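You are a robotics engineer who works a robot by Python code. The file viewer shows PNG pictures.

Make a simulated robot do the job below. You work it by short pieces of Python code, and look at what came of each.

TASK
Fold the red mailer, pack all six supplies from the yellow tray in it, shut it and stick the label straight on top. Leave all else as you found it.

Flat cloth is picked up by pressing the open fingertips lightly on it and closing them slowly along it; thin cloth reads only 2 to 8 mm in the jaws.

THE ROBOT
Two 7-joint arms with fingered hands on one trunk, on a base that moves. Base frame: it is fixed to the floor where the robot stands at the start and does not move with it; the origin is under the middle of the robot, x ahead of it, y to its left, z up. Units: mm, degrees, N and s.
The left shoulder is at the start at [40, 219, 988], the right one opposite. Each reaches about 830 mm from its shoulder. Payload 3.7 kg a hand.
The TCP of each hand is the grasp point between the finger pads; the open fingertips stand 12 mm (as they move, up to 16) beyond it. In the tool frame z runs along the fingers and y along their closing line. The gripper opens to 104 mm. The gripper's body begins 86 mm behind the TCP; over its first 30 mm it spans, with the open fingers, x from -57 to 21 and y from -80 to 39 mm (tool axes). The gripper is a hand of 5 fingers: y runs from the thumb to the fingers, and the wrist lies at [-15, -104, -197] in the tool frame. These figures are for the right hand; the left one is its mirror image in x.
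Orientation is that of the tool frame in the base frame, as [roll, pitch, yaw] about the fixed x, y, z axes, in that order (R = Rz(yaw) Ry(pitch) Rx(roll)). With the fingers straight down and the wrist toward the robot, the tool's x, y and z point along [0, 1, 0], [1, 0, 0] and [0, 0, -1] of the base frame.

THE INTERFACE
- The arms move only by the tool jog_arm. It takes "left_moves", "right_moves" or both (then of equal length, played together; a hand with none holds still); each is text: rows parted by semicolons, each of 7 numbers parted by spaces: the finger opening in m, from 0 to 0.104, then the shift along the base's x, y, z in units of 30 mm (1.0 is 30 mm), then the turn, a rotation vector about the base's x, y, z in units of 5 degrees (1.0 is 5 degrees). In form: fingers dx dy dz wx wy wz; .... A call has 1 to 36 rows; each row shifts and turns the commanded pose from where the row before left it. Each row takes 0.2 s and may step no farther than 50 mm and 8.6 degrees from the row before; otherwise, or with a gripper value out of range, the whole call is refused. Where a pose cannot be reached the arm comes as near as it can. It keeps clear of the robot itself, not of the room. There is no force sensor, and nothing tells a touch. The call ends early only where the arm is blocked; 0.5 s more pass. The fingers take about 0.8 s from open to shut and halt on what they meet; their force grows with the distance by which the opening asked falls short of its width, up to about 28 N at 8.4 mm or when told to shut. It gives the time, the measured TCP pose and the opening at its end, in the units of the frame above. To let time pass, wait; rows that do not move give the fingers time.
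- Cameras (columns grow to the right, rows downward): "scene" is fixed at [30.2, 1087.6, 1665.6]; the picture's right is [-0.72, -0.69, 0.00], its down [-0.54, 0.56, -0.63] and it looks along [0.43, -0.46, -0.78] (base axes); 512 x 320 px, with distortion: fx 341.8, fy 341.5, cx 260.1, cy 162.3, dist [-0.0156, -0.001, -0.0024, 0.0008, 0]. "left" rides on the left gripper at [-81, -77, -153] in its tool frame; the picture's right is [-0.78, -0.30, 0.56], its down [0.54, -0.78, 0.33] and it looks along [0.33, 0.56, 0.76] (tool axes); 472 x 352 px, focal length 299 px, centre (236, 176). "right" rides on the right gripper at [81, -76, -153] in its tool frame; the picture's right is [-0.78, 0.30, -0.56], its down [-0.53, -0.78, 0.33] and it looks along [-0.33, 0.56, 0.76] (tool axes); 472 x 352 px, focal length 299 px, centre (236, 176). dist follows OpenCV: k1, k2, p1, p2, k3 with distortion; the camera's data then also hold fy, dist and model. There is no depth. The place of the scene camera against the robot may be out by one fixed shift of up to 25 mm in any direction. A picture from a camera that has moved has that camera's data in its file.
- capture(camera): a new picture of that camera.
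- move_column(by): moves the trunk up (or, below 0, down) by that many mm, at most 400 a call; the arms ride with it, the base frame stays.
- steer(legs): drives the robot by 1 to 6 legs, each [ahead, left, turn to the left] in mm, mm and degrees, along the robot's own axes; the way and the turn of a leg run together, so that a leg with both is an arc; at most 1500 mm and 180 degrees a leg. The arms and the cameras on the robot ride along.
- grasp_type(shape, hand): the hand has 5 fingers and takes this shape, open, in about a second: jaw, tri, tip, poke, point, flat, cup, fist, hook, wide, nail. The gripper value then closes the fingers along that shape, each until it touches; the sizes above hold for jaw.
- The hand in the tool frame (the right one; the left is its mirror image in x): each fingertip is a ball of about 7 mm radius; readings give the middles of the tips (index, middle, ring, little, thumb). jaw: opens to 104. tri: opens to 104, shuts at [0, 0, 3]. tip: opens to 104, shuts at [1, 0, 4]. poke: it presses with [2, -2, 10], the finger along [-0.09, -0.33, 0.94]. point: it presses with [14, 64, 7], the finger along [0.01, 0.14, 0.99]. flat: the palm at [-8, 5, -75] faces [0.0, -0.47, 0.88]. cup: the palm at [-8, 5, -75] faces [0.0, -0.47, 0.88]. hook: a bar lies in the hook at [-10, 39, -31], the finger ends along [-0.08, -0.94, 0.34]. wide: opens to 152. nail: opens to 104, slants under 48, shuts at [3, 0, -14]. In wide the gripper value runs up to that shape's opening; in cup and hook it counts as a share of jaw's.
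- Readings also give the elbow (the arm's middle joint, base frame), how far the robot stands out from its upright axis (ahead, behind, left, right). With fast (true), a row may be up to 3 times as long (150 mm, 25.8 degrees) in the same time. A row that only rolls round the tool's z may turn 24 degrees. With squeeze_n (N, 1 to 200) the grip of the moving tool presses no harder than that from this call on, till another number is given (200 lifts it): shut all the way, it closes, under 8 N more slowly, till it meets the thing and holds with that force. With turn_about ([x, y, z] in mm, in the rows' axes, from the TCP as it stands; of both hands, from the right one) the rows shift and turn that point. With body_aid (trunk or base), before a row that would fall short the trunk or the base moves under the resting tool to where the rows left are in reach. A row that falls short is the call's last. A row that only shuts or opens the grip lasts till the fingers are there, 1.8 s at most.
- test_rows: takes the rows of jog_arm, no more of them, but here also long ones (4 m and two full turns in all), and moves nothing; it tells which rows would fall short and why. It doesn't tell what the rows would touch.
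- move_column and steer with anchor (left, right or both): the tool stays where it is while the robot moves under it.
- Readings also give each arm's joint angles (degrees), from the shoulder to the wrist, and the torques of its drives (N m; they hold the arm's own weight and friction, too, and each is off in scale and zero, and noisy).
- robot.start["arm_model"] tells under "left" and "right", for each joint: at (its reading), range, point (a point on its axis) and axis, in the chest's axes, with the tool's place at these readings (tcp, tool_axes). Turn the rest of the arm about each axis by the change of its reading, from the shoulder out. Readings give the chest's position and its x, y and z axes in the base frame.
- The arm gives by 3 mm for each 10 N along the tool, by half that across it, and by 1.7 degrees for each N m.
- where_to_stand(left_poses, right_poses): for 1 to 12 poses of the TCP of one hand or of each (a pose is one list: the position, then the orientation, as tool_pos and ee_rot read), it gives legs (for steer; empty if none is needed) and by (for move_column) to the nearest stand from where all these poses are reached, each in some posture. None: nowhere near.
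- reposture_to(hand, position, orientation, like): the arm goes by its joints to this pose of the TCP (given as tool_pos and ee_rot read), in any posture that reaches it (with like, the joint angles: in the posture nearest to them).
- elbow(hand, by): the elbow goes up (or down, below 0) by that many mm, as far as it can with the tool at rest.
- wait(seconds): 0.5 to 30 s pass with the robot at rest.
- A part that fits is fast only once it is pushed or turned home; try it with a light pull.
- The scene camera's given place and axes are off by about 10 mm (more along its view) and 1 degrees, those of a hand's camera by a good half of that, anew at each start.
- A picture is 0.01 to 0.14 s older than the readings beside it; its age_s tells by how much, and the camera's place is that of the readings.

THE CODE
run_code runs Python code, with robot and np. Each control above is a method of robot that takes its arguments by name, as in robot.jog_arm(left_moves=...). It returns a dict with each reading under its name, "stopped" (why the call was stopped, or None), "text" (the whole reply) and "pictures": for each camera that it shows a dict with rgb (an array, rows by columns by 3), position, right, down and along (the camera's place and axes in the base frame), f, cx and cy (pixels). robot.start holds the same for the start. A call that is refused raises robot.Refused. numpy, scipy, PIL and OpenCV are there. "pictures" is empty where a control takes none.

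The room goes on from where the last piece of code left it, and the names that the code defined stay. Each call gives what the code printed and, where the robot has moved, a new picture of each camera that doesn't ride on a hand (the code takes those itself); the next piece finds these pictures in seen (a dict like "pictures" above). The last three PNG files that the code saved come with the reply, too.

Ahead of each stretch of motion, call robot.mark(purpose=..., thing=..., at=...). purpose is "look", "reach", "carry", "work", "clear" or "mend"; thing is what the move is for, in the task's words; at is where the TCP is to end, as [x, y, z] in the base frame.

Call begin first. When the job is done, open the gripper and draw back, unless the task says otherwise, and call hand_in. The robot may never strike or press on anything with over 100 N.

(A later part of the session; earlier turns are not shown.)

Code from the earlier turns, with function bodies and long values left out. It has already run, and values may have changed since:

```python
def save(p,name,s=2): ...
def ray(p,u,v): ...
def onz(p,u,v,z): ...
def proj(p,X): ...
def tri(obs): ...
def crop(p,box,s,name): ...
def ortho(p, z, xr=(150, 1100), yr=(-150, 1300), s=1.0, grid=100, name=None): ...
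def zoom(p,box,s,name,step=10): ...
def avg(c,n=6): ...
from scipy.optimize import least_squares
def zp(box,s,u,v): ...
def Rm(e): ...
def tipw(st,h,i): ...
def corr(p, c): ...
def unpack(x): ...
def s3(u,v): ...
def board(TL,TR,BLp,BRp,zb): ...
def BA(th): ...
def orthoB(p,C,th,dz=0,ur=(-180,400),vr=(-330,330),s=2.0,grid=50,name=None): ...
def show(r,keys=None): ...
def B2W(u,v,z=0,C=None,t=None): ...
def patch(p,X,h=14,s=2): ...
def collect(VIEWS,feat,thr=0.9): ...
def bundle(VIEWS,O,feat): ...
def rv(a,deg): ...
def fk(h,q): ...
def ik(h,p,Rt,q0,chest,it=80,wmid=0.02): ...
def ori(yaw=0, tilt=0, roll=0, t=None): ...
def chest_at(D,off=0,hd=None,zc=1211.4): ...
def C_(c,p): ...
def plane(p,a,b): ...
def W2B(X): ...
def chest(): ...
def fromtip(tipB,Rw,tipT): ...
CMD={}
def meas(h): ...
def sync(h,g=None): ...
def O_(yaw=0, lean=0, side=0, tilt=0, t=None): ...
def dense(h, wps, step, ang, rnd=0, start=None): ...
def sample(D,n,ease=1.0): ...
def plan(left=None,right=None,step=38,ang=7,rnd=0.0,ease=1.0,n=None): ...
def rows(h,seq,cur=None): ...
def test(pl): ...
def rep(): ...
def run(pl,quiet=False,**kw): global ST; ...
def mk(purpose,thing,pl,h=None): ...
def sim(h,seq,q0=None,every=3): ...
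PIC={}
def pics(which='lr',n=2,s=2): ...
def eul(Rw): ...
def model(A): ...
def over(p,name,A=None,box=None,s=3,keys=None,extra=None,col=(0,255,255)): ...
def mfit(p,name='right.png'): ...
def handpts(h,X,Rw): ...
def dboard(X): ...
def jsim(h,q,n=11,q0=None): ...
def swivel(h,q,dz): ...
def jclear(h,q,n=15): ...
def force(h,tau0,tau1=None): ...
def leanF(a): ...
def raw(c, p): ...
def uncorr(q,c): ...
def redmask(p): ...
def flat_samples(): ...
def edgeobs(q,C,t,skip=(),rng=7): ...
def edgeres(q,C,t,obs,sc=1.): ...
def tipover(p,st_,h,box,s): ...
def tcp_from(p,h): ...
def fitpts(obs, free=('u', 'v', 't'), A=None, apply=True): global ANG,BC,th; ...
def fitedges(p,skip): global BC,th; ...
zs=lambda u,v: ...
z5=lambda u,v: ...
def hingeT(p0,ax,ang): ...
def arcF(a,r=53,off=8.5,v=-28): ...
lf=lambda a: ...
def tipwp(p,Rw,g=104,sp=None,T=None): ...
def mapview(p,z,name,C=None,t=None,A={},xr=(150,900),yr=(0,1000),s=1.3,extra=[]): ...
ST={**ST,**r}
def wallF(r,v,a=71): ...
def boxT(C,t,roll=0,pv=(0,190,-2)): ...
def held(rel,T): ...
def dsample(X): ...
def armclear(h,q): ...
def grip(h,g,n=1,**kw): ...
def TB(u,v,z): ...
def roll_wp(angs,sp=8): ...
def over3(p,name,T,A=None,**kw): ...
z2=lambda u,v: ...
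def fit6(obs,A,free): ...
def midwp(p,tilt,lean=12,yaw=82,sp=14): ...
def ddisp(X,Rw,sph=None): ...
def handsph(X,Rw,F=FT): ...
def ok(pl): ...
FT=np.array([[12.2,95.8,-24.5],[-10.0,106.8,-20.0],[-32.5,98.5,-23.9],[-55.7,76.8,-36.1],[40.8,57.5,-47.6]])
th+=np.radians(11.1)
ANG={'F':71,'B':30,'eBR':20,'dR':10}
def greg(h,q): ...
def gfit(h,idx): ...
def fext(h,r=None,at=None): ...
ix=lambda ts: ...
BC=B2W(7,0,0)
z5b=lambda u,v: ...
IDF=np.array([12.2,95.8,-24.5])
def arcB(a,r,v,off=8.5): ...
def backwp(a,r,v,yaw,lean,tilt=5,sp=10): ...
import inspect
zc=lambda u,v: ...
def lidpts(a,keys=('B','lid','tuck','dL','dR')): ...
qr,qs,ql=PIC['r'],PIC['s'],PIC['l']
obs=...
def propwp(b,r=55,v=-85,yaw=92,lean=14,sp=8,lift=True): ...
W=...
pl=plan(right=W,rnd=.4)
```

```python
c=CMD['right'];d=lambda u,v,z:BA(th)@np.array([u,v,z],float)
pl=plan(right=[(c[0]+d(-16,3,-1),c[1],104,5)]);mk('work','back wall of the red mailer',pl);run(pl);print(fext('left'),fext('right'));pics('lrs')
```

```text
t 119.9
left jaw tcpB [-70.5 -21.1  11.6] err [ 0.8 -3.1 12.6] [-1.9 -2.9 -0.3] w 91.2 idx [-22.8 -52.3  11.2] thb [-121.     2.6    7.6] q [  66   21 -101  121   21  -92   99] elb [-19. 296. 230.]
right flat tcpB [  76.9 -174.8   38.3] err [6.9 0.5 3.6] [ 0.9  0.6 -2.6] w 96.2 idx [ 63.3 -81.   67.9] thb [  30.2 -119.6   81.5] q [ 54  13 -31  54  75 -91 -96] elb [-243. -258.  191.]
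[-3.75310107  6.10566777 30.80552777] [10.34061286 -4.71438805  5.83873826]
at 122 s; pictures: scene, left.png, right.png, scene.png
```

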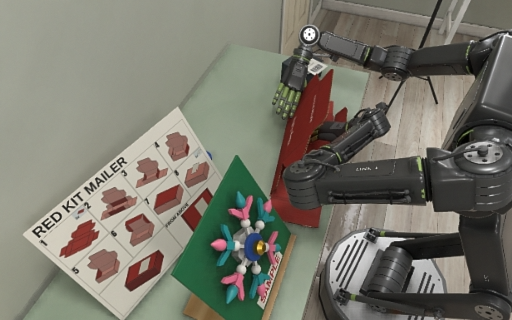

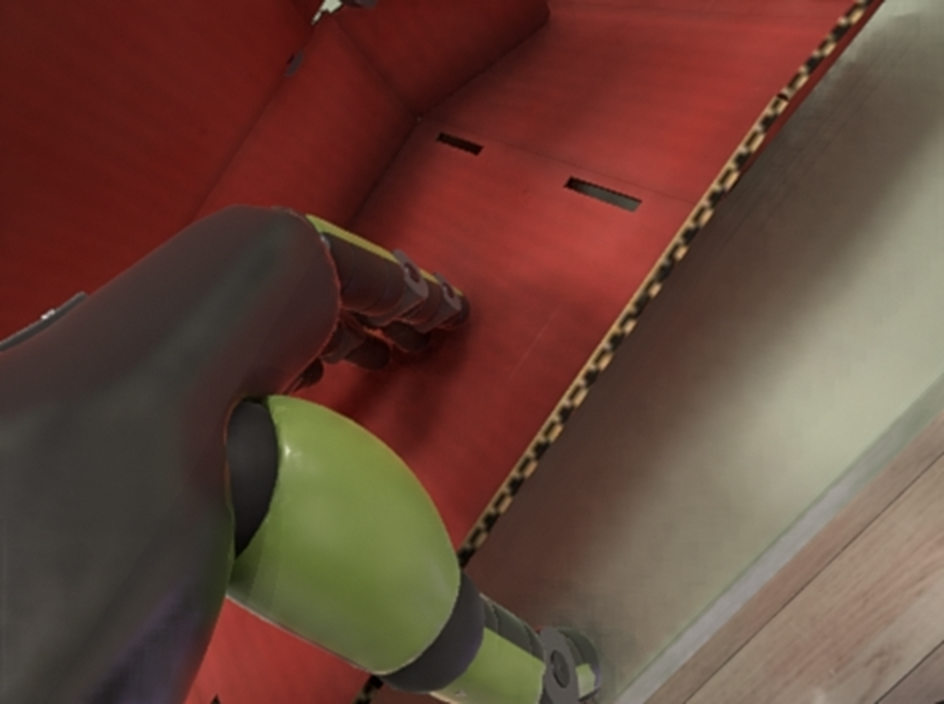

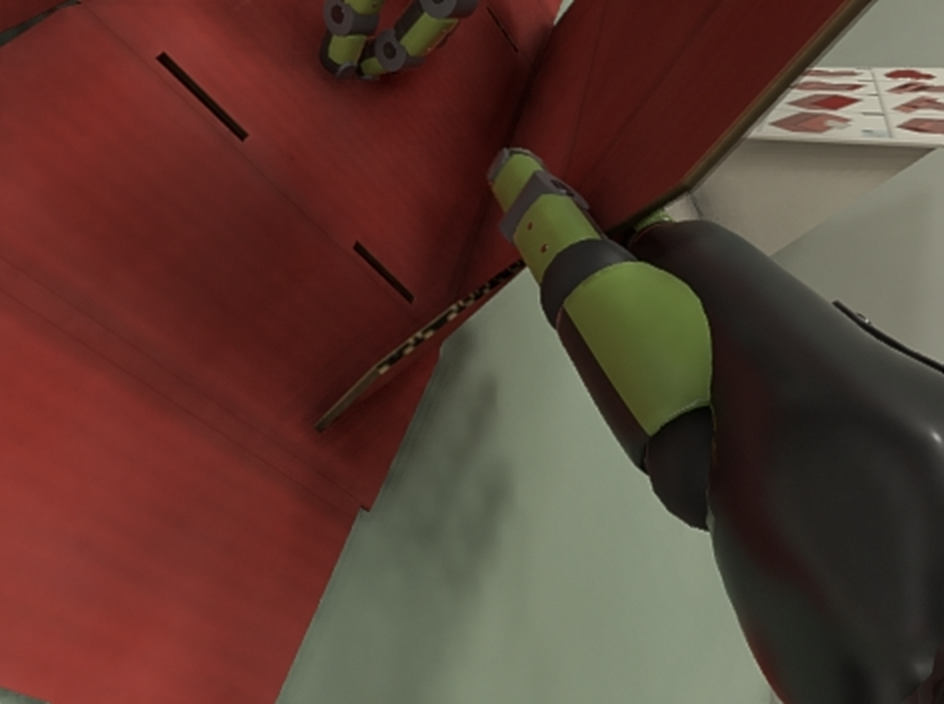

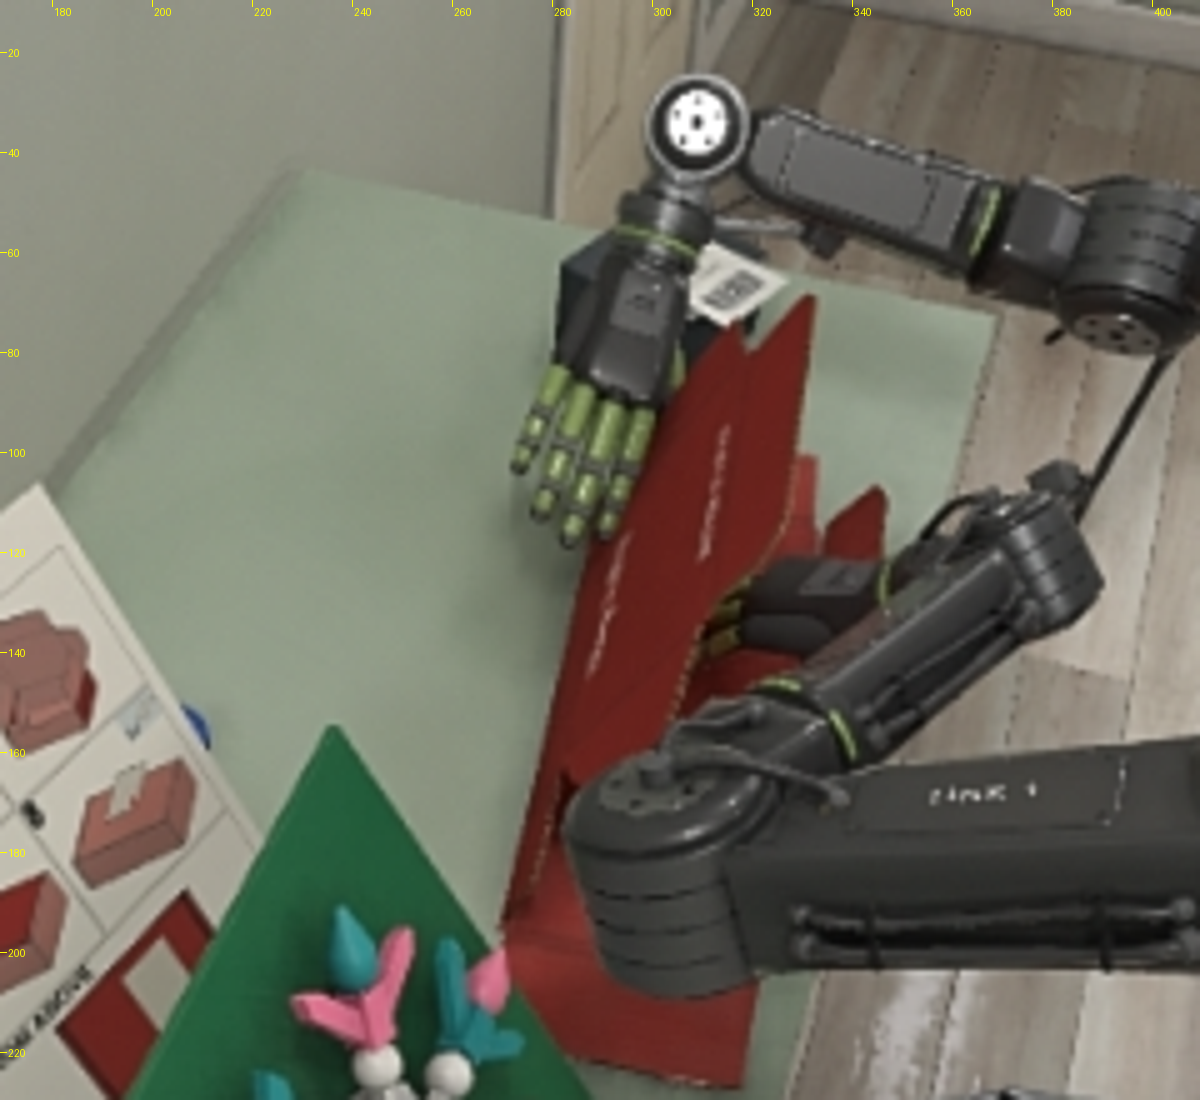

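```python
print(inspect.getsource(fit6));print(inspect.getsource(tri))
qr,qs,ql=PIC['r'],PIC['s'],PIC['l']
def T(*o): 
    X=tri(*zip(*o)) if False else None
def tri2(o):
    s=least_squares(lambda X:np.concatenate([proj(p,X)-uv for p,uv in o]),B2W(0,0,30));return W2B(s.x).round(1),np.abs(s.fun).max().round(1)
print('ear corner',tri2([(qr,z2(317,430)),(ql,z2(549,17))]))
print('base corner',tri2([(qr,z2(441,344)),(ql,z2(419,118))]))
print('slot',tri2([(qr,z2(414,298)),(ql,z2(436,138))]))
print('slotF',tri2([(qr,z2(158,58)),(ql,z2(642,202))]))
print('wall top',tri2([(qr,z2(525,262)),(ql,z2(322,10))]))
print('flap corner',W2B(onz(qr,z2(369,511),853.6)) if True else 0)
```

```text
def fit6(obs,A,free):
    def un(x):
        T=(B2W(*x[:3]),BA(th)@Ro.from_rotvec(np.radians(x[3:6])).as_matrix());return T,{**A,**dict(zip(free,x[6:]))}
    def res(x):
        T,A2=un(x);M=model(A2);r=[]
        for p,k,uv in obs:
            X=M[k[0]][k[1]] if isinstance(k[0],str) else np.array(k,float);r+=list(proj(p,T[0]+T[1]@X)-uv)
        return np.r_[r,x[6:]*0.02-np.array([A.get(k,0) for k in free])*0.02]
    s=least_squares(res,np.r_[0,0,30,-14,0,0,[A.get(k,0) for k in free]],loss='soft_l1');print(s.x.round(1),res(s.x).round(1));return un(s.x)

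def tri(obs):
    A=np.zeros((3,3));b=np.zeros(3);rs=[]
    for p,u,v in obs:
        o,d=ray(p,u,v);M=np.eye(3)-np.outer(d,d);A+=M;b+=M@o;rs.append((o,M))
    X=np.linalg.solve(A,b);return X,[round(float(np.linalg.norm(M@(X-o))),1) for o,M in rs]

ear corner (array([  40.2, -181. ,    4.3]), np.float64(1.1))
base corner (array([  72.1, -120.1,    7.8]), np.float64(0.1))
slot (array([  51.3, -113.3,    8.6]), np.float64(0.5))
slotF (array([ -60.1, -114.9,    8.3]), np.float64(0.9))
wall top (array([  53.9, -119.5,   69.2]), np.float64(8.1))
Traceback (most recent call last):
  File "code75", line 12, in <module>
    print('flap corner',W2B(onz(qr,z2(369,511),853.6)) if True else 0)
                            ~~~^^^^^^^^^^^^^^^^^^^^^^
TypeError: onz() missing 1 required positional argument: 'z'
at 122 s; pictures: none, as the robot has not moved
```

```python
c=CMD['right']
pl=plan(right=[(c[0]+d(-16,0,-1),c[1],104,5)]);mk('work','back wall of the red mailer',pl);run(pl);print(fext('left'),fext('right'));pics('lrs')
```

```text
t 123.6
left jaw tcpB [-71.9 -21.9   7.9] err [-0.5 -3.9  8.9] [-1.5 -1.9 -0.4] w 92.2 idx [-24.3 -53.2   6.5] thb [-122.4    1.9    4.9] q [  66   21 -100  120   22  -91   98] elb [-18. 296. 232.]
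right flat tcpB [  57.6 -173.9   34.5] err [3.6 1.5 0.8] [ 0.2  0.2 -2.1] w 0.2 idx [ 28.6 -80.3  58.1] thb [   5.1 -120.4   74.4] q [ 51  16 -30  62  75 -91 -93] elb [-261. -261.  176.]
[-4.43621102  3.81362028 23.48145318] [ 7.66254553 -0.88927413 -1.04206968]
at 126 s; pictures: scene, left.png, right.png, scene.png
```

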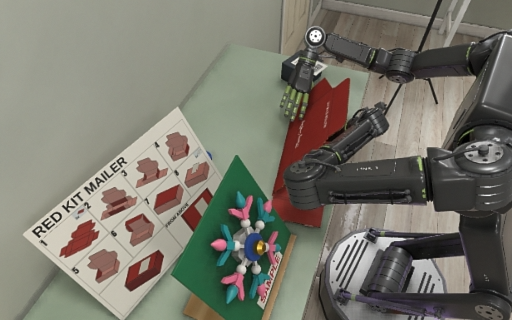

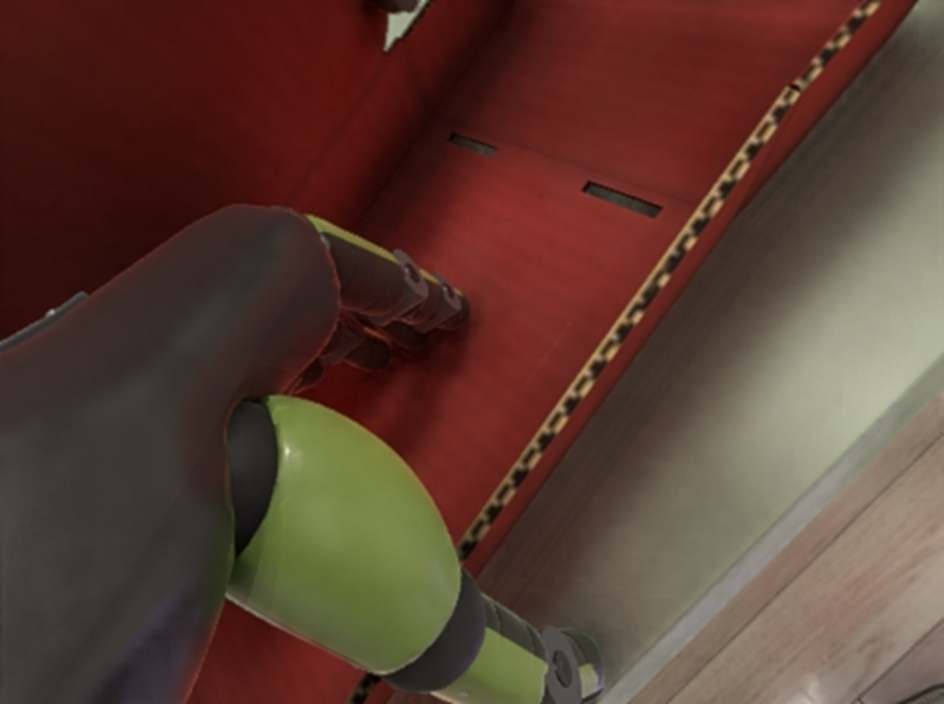

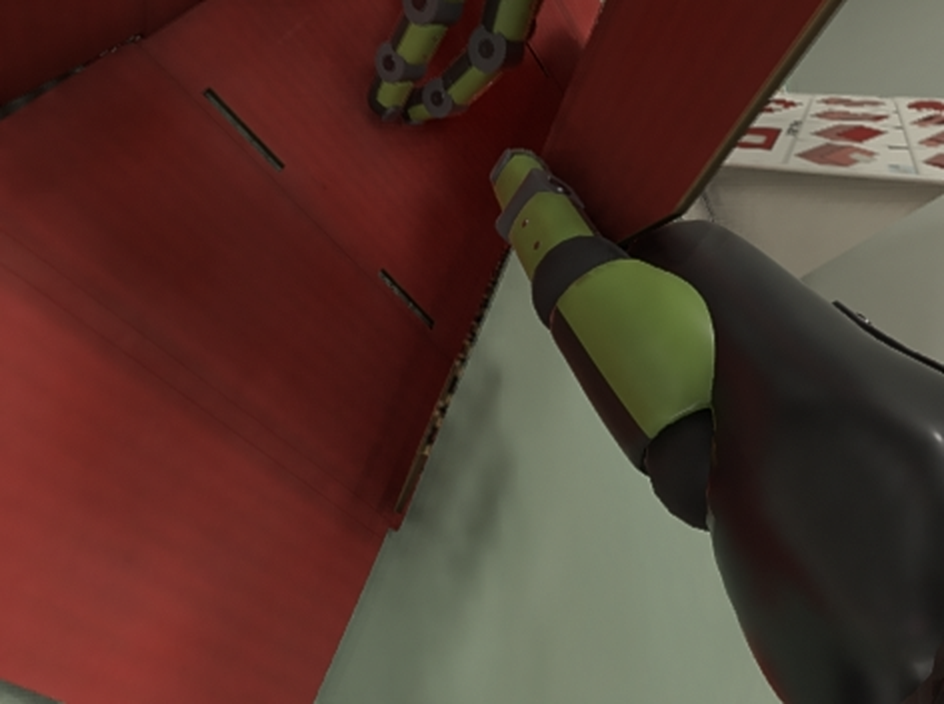

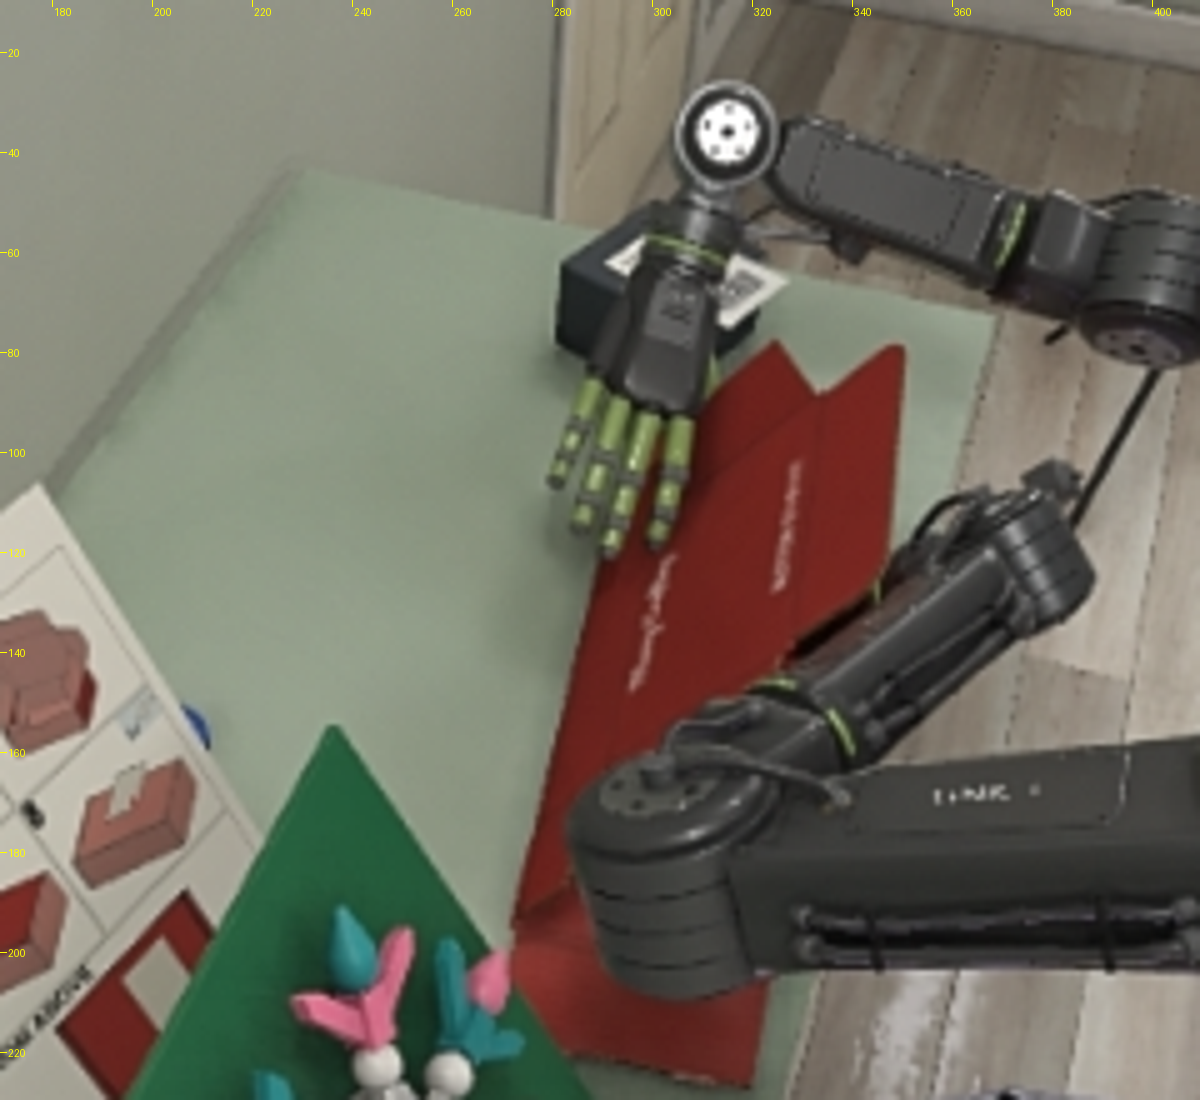

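```python
qr,qs,ql=PIC['r'],PIC['s'],PIC['l']
obs=[(qr,('slR0',0),z2(383,270)),(qr,('slR0',1),z2(435,326)),(qr,('slR1',0),z2(209,89)),(qr,('slR1',1),z2(285,164)),(qr,('oR',2),z2(399,529)),
(ql,('slR0',1),z2(448,139)),(ql,('slR0',3),z2(496,149)),(ql,('slR1',2),z2(587,182)),(ql,('slR1',3),z2(663,208)),
(qs,('iL',1),zs(750,1087)),(qs,('dR',5),zs(777,341)),(qs,('tuck',2),zs(903,346)),(qs,('lid',1),zs(819,394)),(qr,('eBR',2),z2(397,512)),(ql,('lid',0),z2(385,50))]
fitpts(obs,free=('u','v','t','B','lid','eBR','dR'),A={**ANG,'B':125,'lid':5,'eBR':3,'dR':5})
over(PIC['l'],'a.png',s=2);over(PIC['r'],'b.png',s=2);over(PIC['s'],'c.png',box=(230,50,380,250),s=5)
ST=({**ST,**robot.wait(seconds=0.5)});rep();print(fext('left'),fext('right'));print(np.round(ST['right_fingertips']))
```

```text
{'u': np.float64(-9.4), 'v': np.float64(-4.6), 't': np.float64(-1.4), 'B': np.float64(125.7), 'lid': np.float64(-1.8), 'eBR': np.float64(-0.5), 'dR': np.float64(-21.5)} res [ 0.4 -0.  -0.  -1.   1.8  0.   0.4  1.2 -0.1  0.9 -0.3  1.7  1.5  0.
  1.9  0.1  0.8  0.5 -0.2 -0.3  0.2 -0.4  0.6 -2.2  2.2 -1.  -0.4  1.4
 -0.8  3.8]
pose [409.6 454.1 853.6] 30.49
left jaw tcpB [-60.3 -20.    8.1] err [ 1.3 -5.   9.1] [-1.4 -1.7 -0.7] w 92.2 idx [-12.1 -50.4   6.4] thb [-111.2    2.8    5.4] q [  66   21 -100  120   23  -90   98] elb [-14. 301. 236.]
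right flat tcpB [  69.6 -166.6   37. ] err [2.1 2.6 3.3] [ 0.7  0.3 -0.5] w 95.9 idx [ 45.4 -73.8  65.7] thb [  16.4 -116.5   77.4] q [ 51  16 -30  61  76 -92 -95] elb [-245. -267.  180.]
[-0.23456954  1.3378061  22.319991  ] [0.92214037 0.95883816 3.83390572]
[[ 12.  96. -26.]
 [-11. 106. -19.]
 [-33.  98. -24.]
 [-56.  77. -36.]
 [ 40.  56. -47.]]
at 128 s; pictures: scene, a.png, b.png, c.png
```

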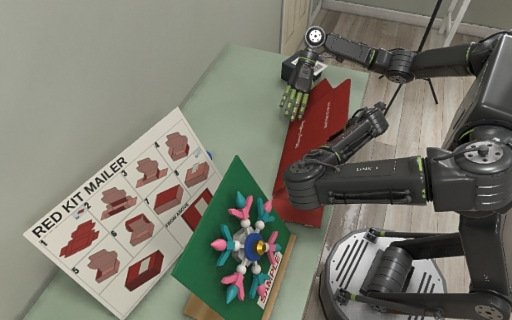

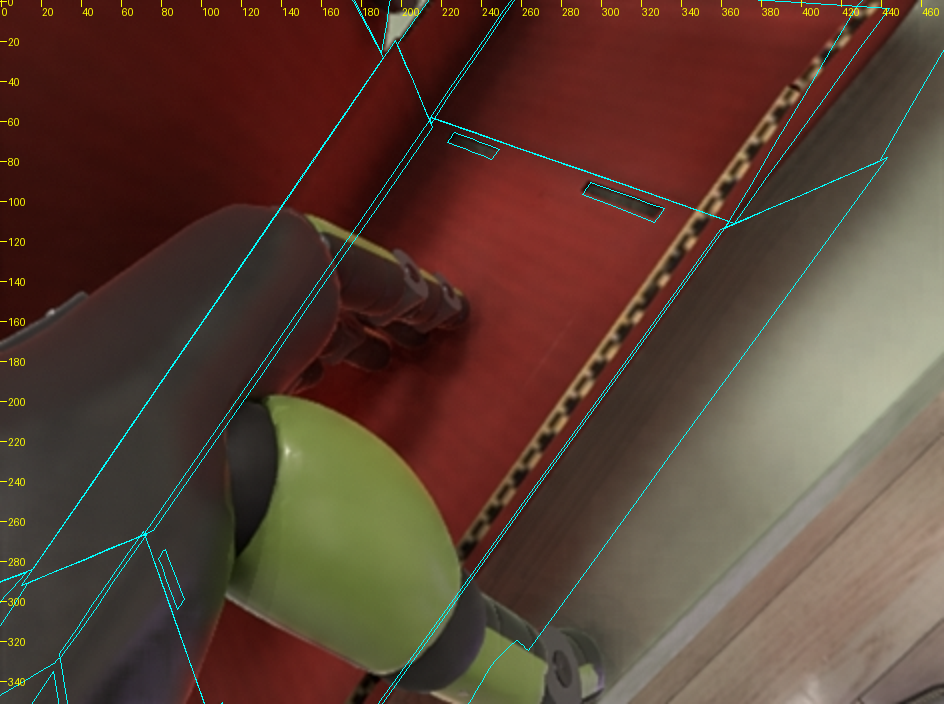

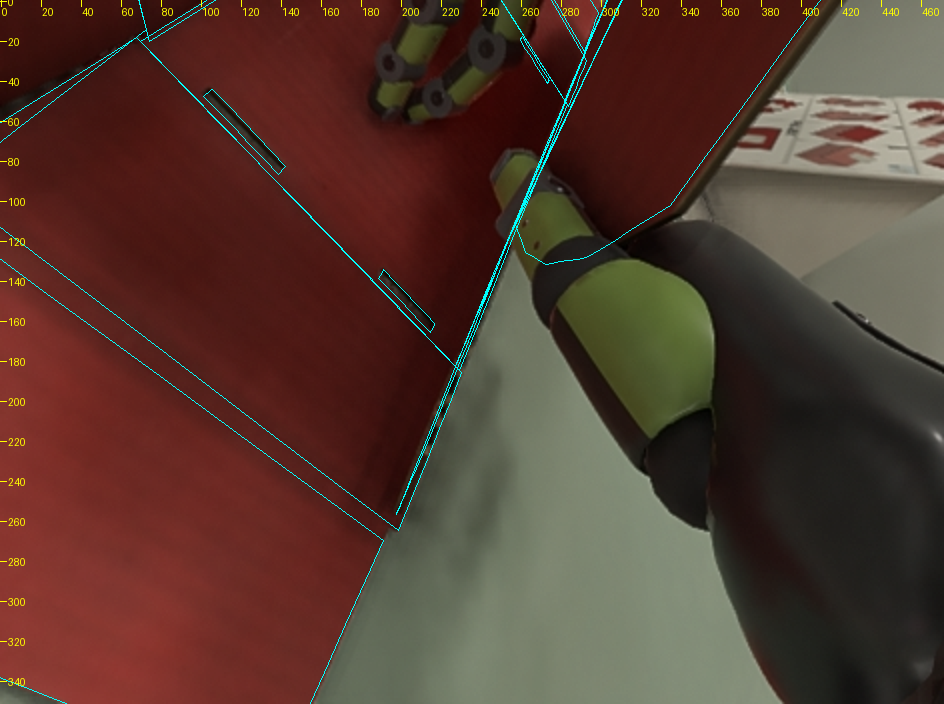

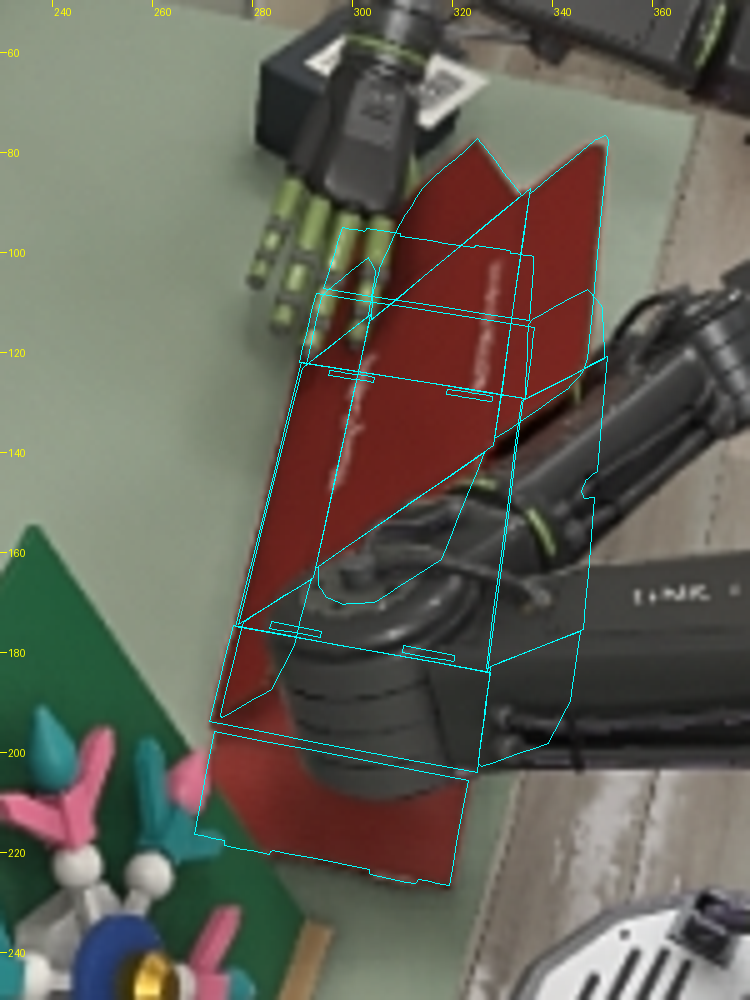

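```python
c=CMD['left'];r_=CMD['right']
tipR=lambda p,sp=8,Rw=r_[1]:(B2W(*p)-Rw@IDF,Rw,104,sp)
print(W2B(r_[0]+r_[1]@IDF))
pl=plan(left=[(c[0]+d(0,0,12),None,104,10),(c[0]+d(-36,2,26),None,104,14),(c[0]+d(-38,2,28),None,104,1)],
        right=[tipR((41,-76,56),4),tipR((35,-76,47),6),tipR((26,-76,35),6)],rnd=.3)
ok(pl);mk('work','back wall of the red mailer',pl);run(pl);print(fext('left'),fext('right'));pics('lrs')
```

```text
[ 42.6808228  -76.41976121  60.17074873]
t 133.3
left jaw tcpB [-98.6 -13.7  27.2] err [ 1.  -0.7  0.2] [0.2 0.1 0.1] w 96.4 idx [-50.  -43.3  23.1] thb [-153.    11.8   26.8] q [ 66  18 -99 126  26 -99 101] elb [-18. 283. 232.]
right flat tcpB [  53.2 -166.5    9. ] err [2.4 2.3 0.5] [ 0.3  0.4 -0.6] w 0.0 idx [ 30.2 -73.4  35.5] thb [  -0.2 -115.1   48.9] q [ 46  17 -30  65  75 -91 -95] elb [-261. -266.  157.]
[-0.62379314 -0.46633009 -0.75343667] [ 1.38313534 -0.35668083  3.18230059]
at 135 s; pictures: scene, left.png, right.png, scene.png
```

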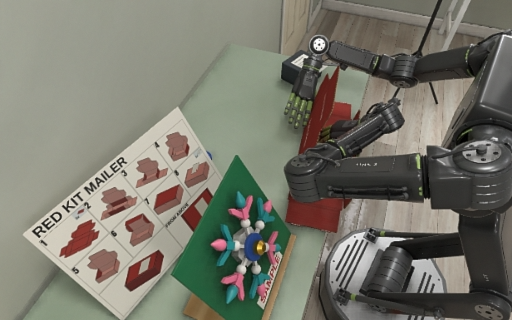

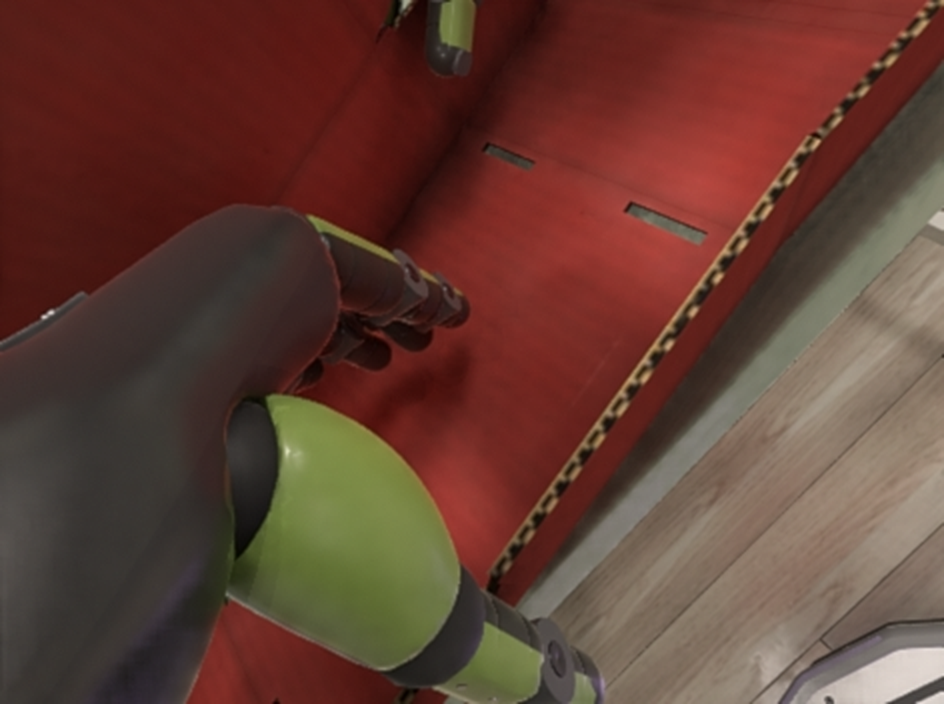

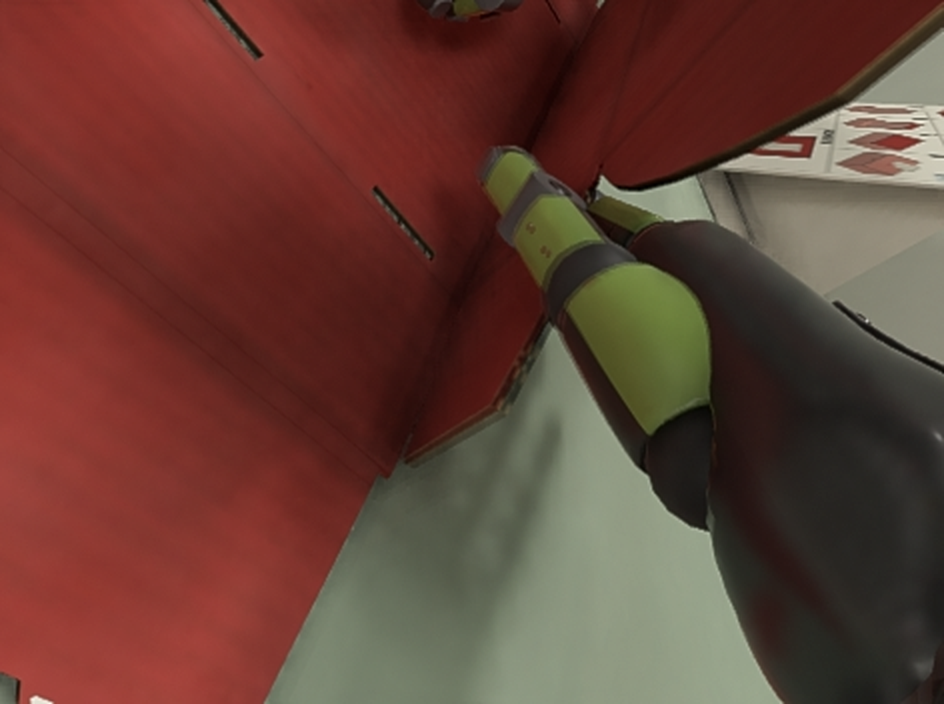

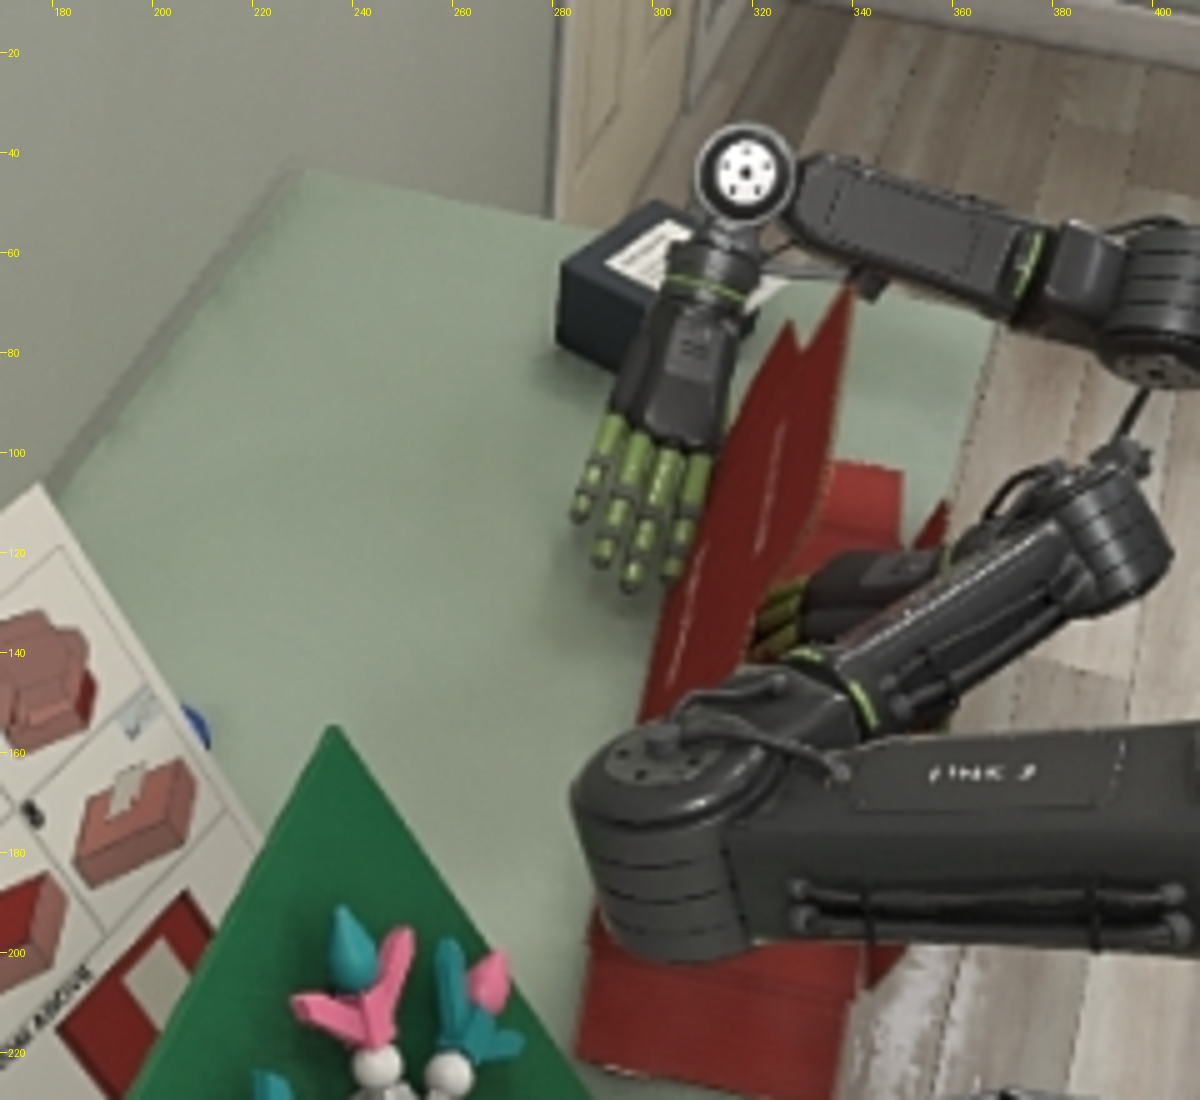

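```python
qr,qs,ql=PIC['r'],PIC['s'],PIC['l']
obs=[(qr,('slR0',0),z2(378,186)),(qr,('slR0',1),z2(437,257)),(qr,('slR1',1),z2(265,55)),(qr,('oR',2),z2(389,477)),
(ql,('slR0',1),z2(482,150)),(ql,('slR0',3),z2(536,161)),(ql,('slR1',2),z2(630,202)),(ql,('slR1',3),z2(708,235)),
(qs,('iL',11-1),zs(576,1055)),(qs,('iR',1),zs(903,472)),(qs,('dR',5),zs(791,320)),(qs,('tuck',2),zs(851,284)),(qs,('lid',1),zs(803,352)),(qr,('eBR',2),z2(408,462)),(qr,('eBR',3),z2(503,408)),(ql,('lid',0),z2(384,33)),(qs,('eFR',3),zs(946,500))]
fitpts(obs,free=('u','v','t','B','lid','eBR','dR','F'),A={**ANG,'B':95,'lid':5,'eBR':3,'dR':5,'F':70,'eFR':-5})
over(PIC['l'],'a.png',s=2);over(PIC['r'],'b.png',s=2);over(PIC['s'],'c.png',box=(250,50,400,250),s=5)
rep();print('nC',0.915*BC[0]+0.403*BC[1],'t',-0.403*BC[0]+0.915*BC[1])
```

```text
{'u': np.float64(-40.6), 'v': np.float64(2.7), 't': np.float64(-1.5), 'B': np.float64(106.5), 'lid': np.float64(-0.1), 'eBR': np.float64(-3.4), 'dR': np.float64(-3.2), 'F': np.float64(69.1)} res [ 1.6  0.3  0.7 -1.1  2.5 -0.5  1.4 -0.4  1.8 -0.4  1.8 -0.4  2.2  0.
  0.7  0.  -4.6 -1.5 -0.8 -0.3  0.1 -0.2  0.3 -2.5  0.5 -1.4 -0.2  1.9
 -0.2 -0.1 -1.7  4.7  0.1 -0.1]
pose [373.3 435.8 853.6] 28.98
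left jaw tcpB [-57.5 -17.9  27.2] err [ 1.  -0.7  0.2] [0.2 0.1 0.1] w 96.4 idx [ -8.3 -46.3  23.1] thb [-112.6    6.1   26.8] q [ 66  18 -99 126  26 -99 101] elb [ 15. 281. 232.]
right flat tcpB [  98.2 -166.7    9. ] err [2.3 2.3 0.5] [ 0.3  0.4 -0.6] w 0.0 idx [ 72.7 -74.2  35.5] thb [  43.5 -116.7   48.9] q [ 46  17 -30  65  75 -91 -95] elb [-214. -275.  157.]
nC 517.1806898060406 t 248.35468607164935
at 135 s; pictures: a.png, b.png, c.png
```

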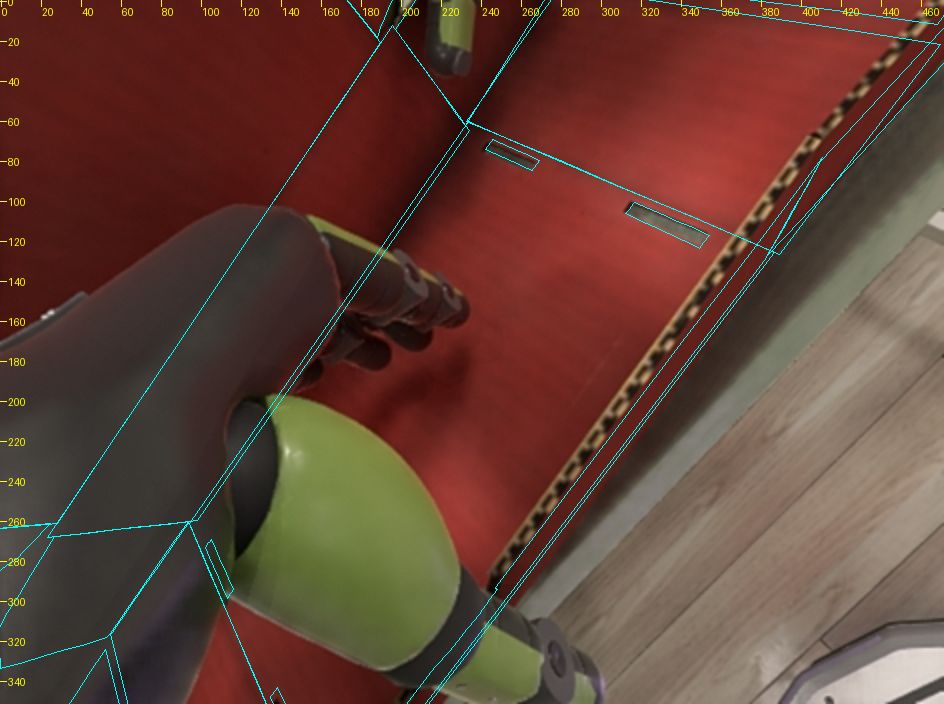

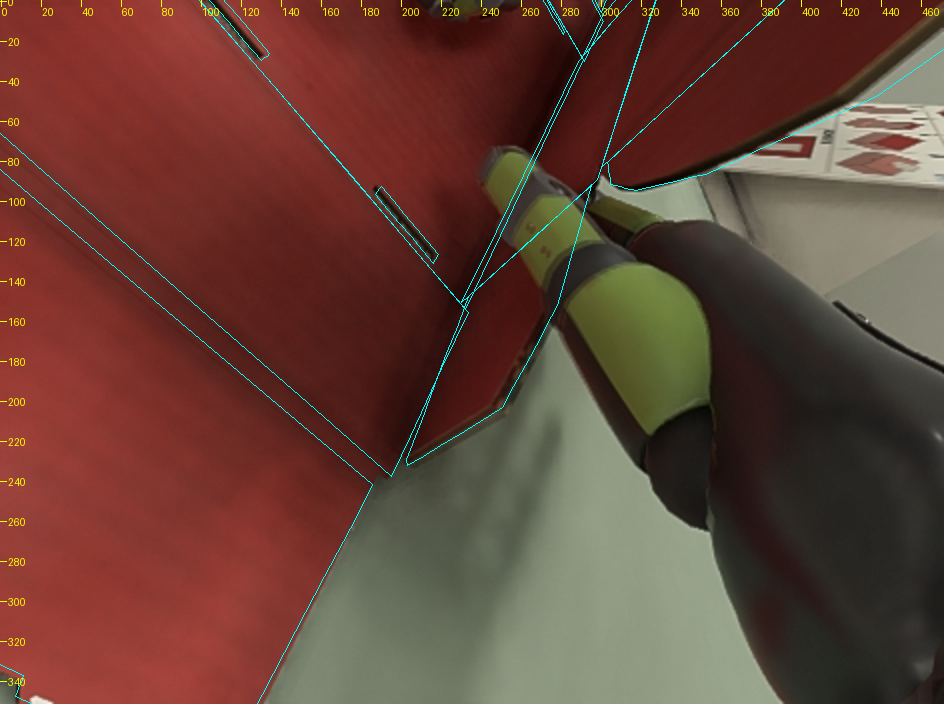

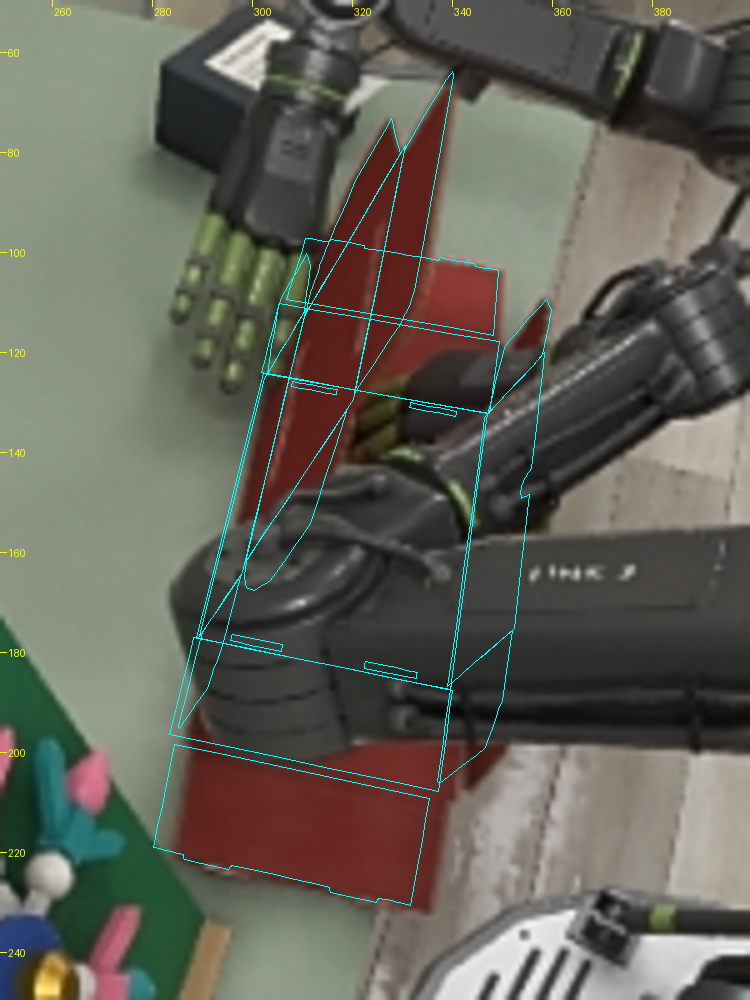

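```python
c=CMD['left'];r_=CMD['right'];tipR=lambda p,sp=8,Rw=r_[1]:(B2W(*p)-Rw@IDF,Rw,104,sp)
pl=plan(left=[(c[0]+d(-22,0,-8),None,104,14),(c[0]+d(-25,0,-24),None,104,8)],rnd=.3)
ok(pl);mk('reach','base of the red mailer',pl);run(pl);print(fext('left'))
pl=plan(right=[tipR((66,-76,56),10),tipR((52,-76,55),8),tipR((38,-76,48),8),tipR((24,-76,34),6)],rnd=.3)
mk('work','back wall of the red mailer',pl);run(pl);print(fext('left'),fext('right'));pics('lrs')
```

```text
t 139.1
left jaw tcpB [-83.7 -19.5   8.6] err [-0.1 -2.3  5.6] [-0.5 -0.9  0.1] w 97.2 idx [-34.4 -47.9   5.7] thb [-138.8    4.5    6.9] q [  63   15 -102  126   21 -102  105] elb [  5. 268. 210.]
right flat tcpB [  96.7 -167.5    9.3] err [0.9 1.6 0.8] [ 0.1  0.5 -0.2] w 0.0 idx [ 70.7 -75.1  35.5] thb [  41.7 -117.7   49.1] q [ 47  17 -30  64  75 -91 -95] elb [-216. -273.  161.]
[-1.38394222  2.61617273 13.06863515]
t 142.0
left jaw tcpB [-83.3 -19.5   9. ] err [ 0.3 -2.4  6. ] [-0.7 -1.2  0.1] w 92.8 idx [-33.9 -48.    6.6] thb [-134.9    3.2    6. ] q [  63   15 -102  126   20 -102  105] elb [  5. 268. 210.]
right flat tcpB [  54.6 -167.2   10.3] err [3.4 0.9 2.8] [ 0.8  0.6 -1.4] w 96.3 idx [ 33.4 -73.6  45.5] thb [   0.7 -118.8   49.6] q [ 39  22 -28  78  77 -91 -89] elb [-255. -290.  138.]
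[-1.86541084  2.65497797 14.15497965] [ 5.37480023 -2.73387282  6.60038276]
at 144 s; pictures: scene, left.png, right.png, scene.png
```

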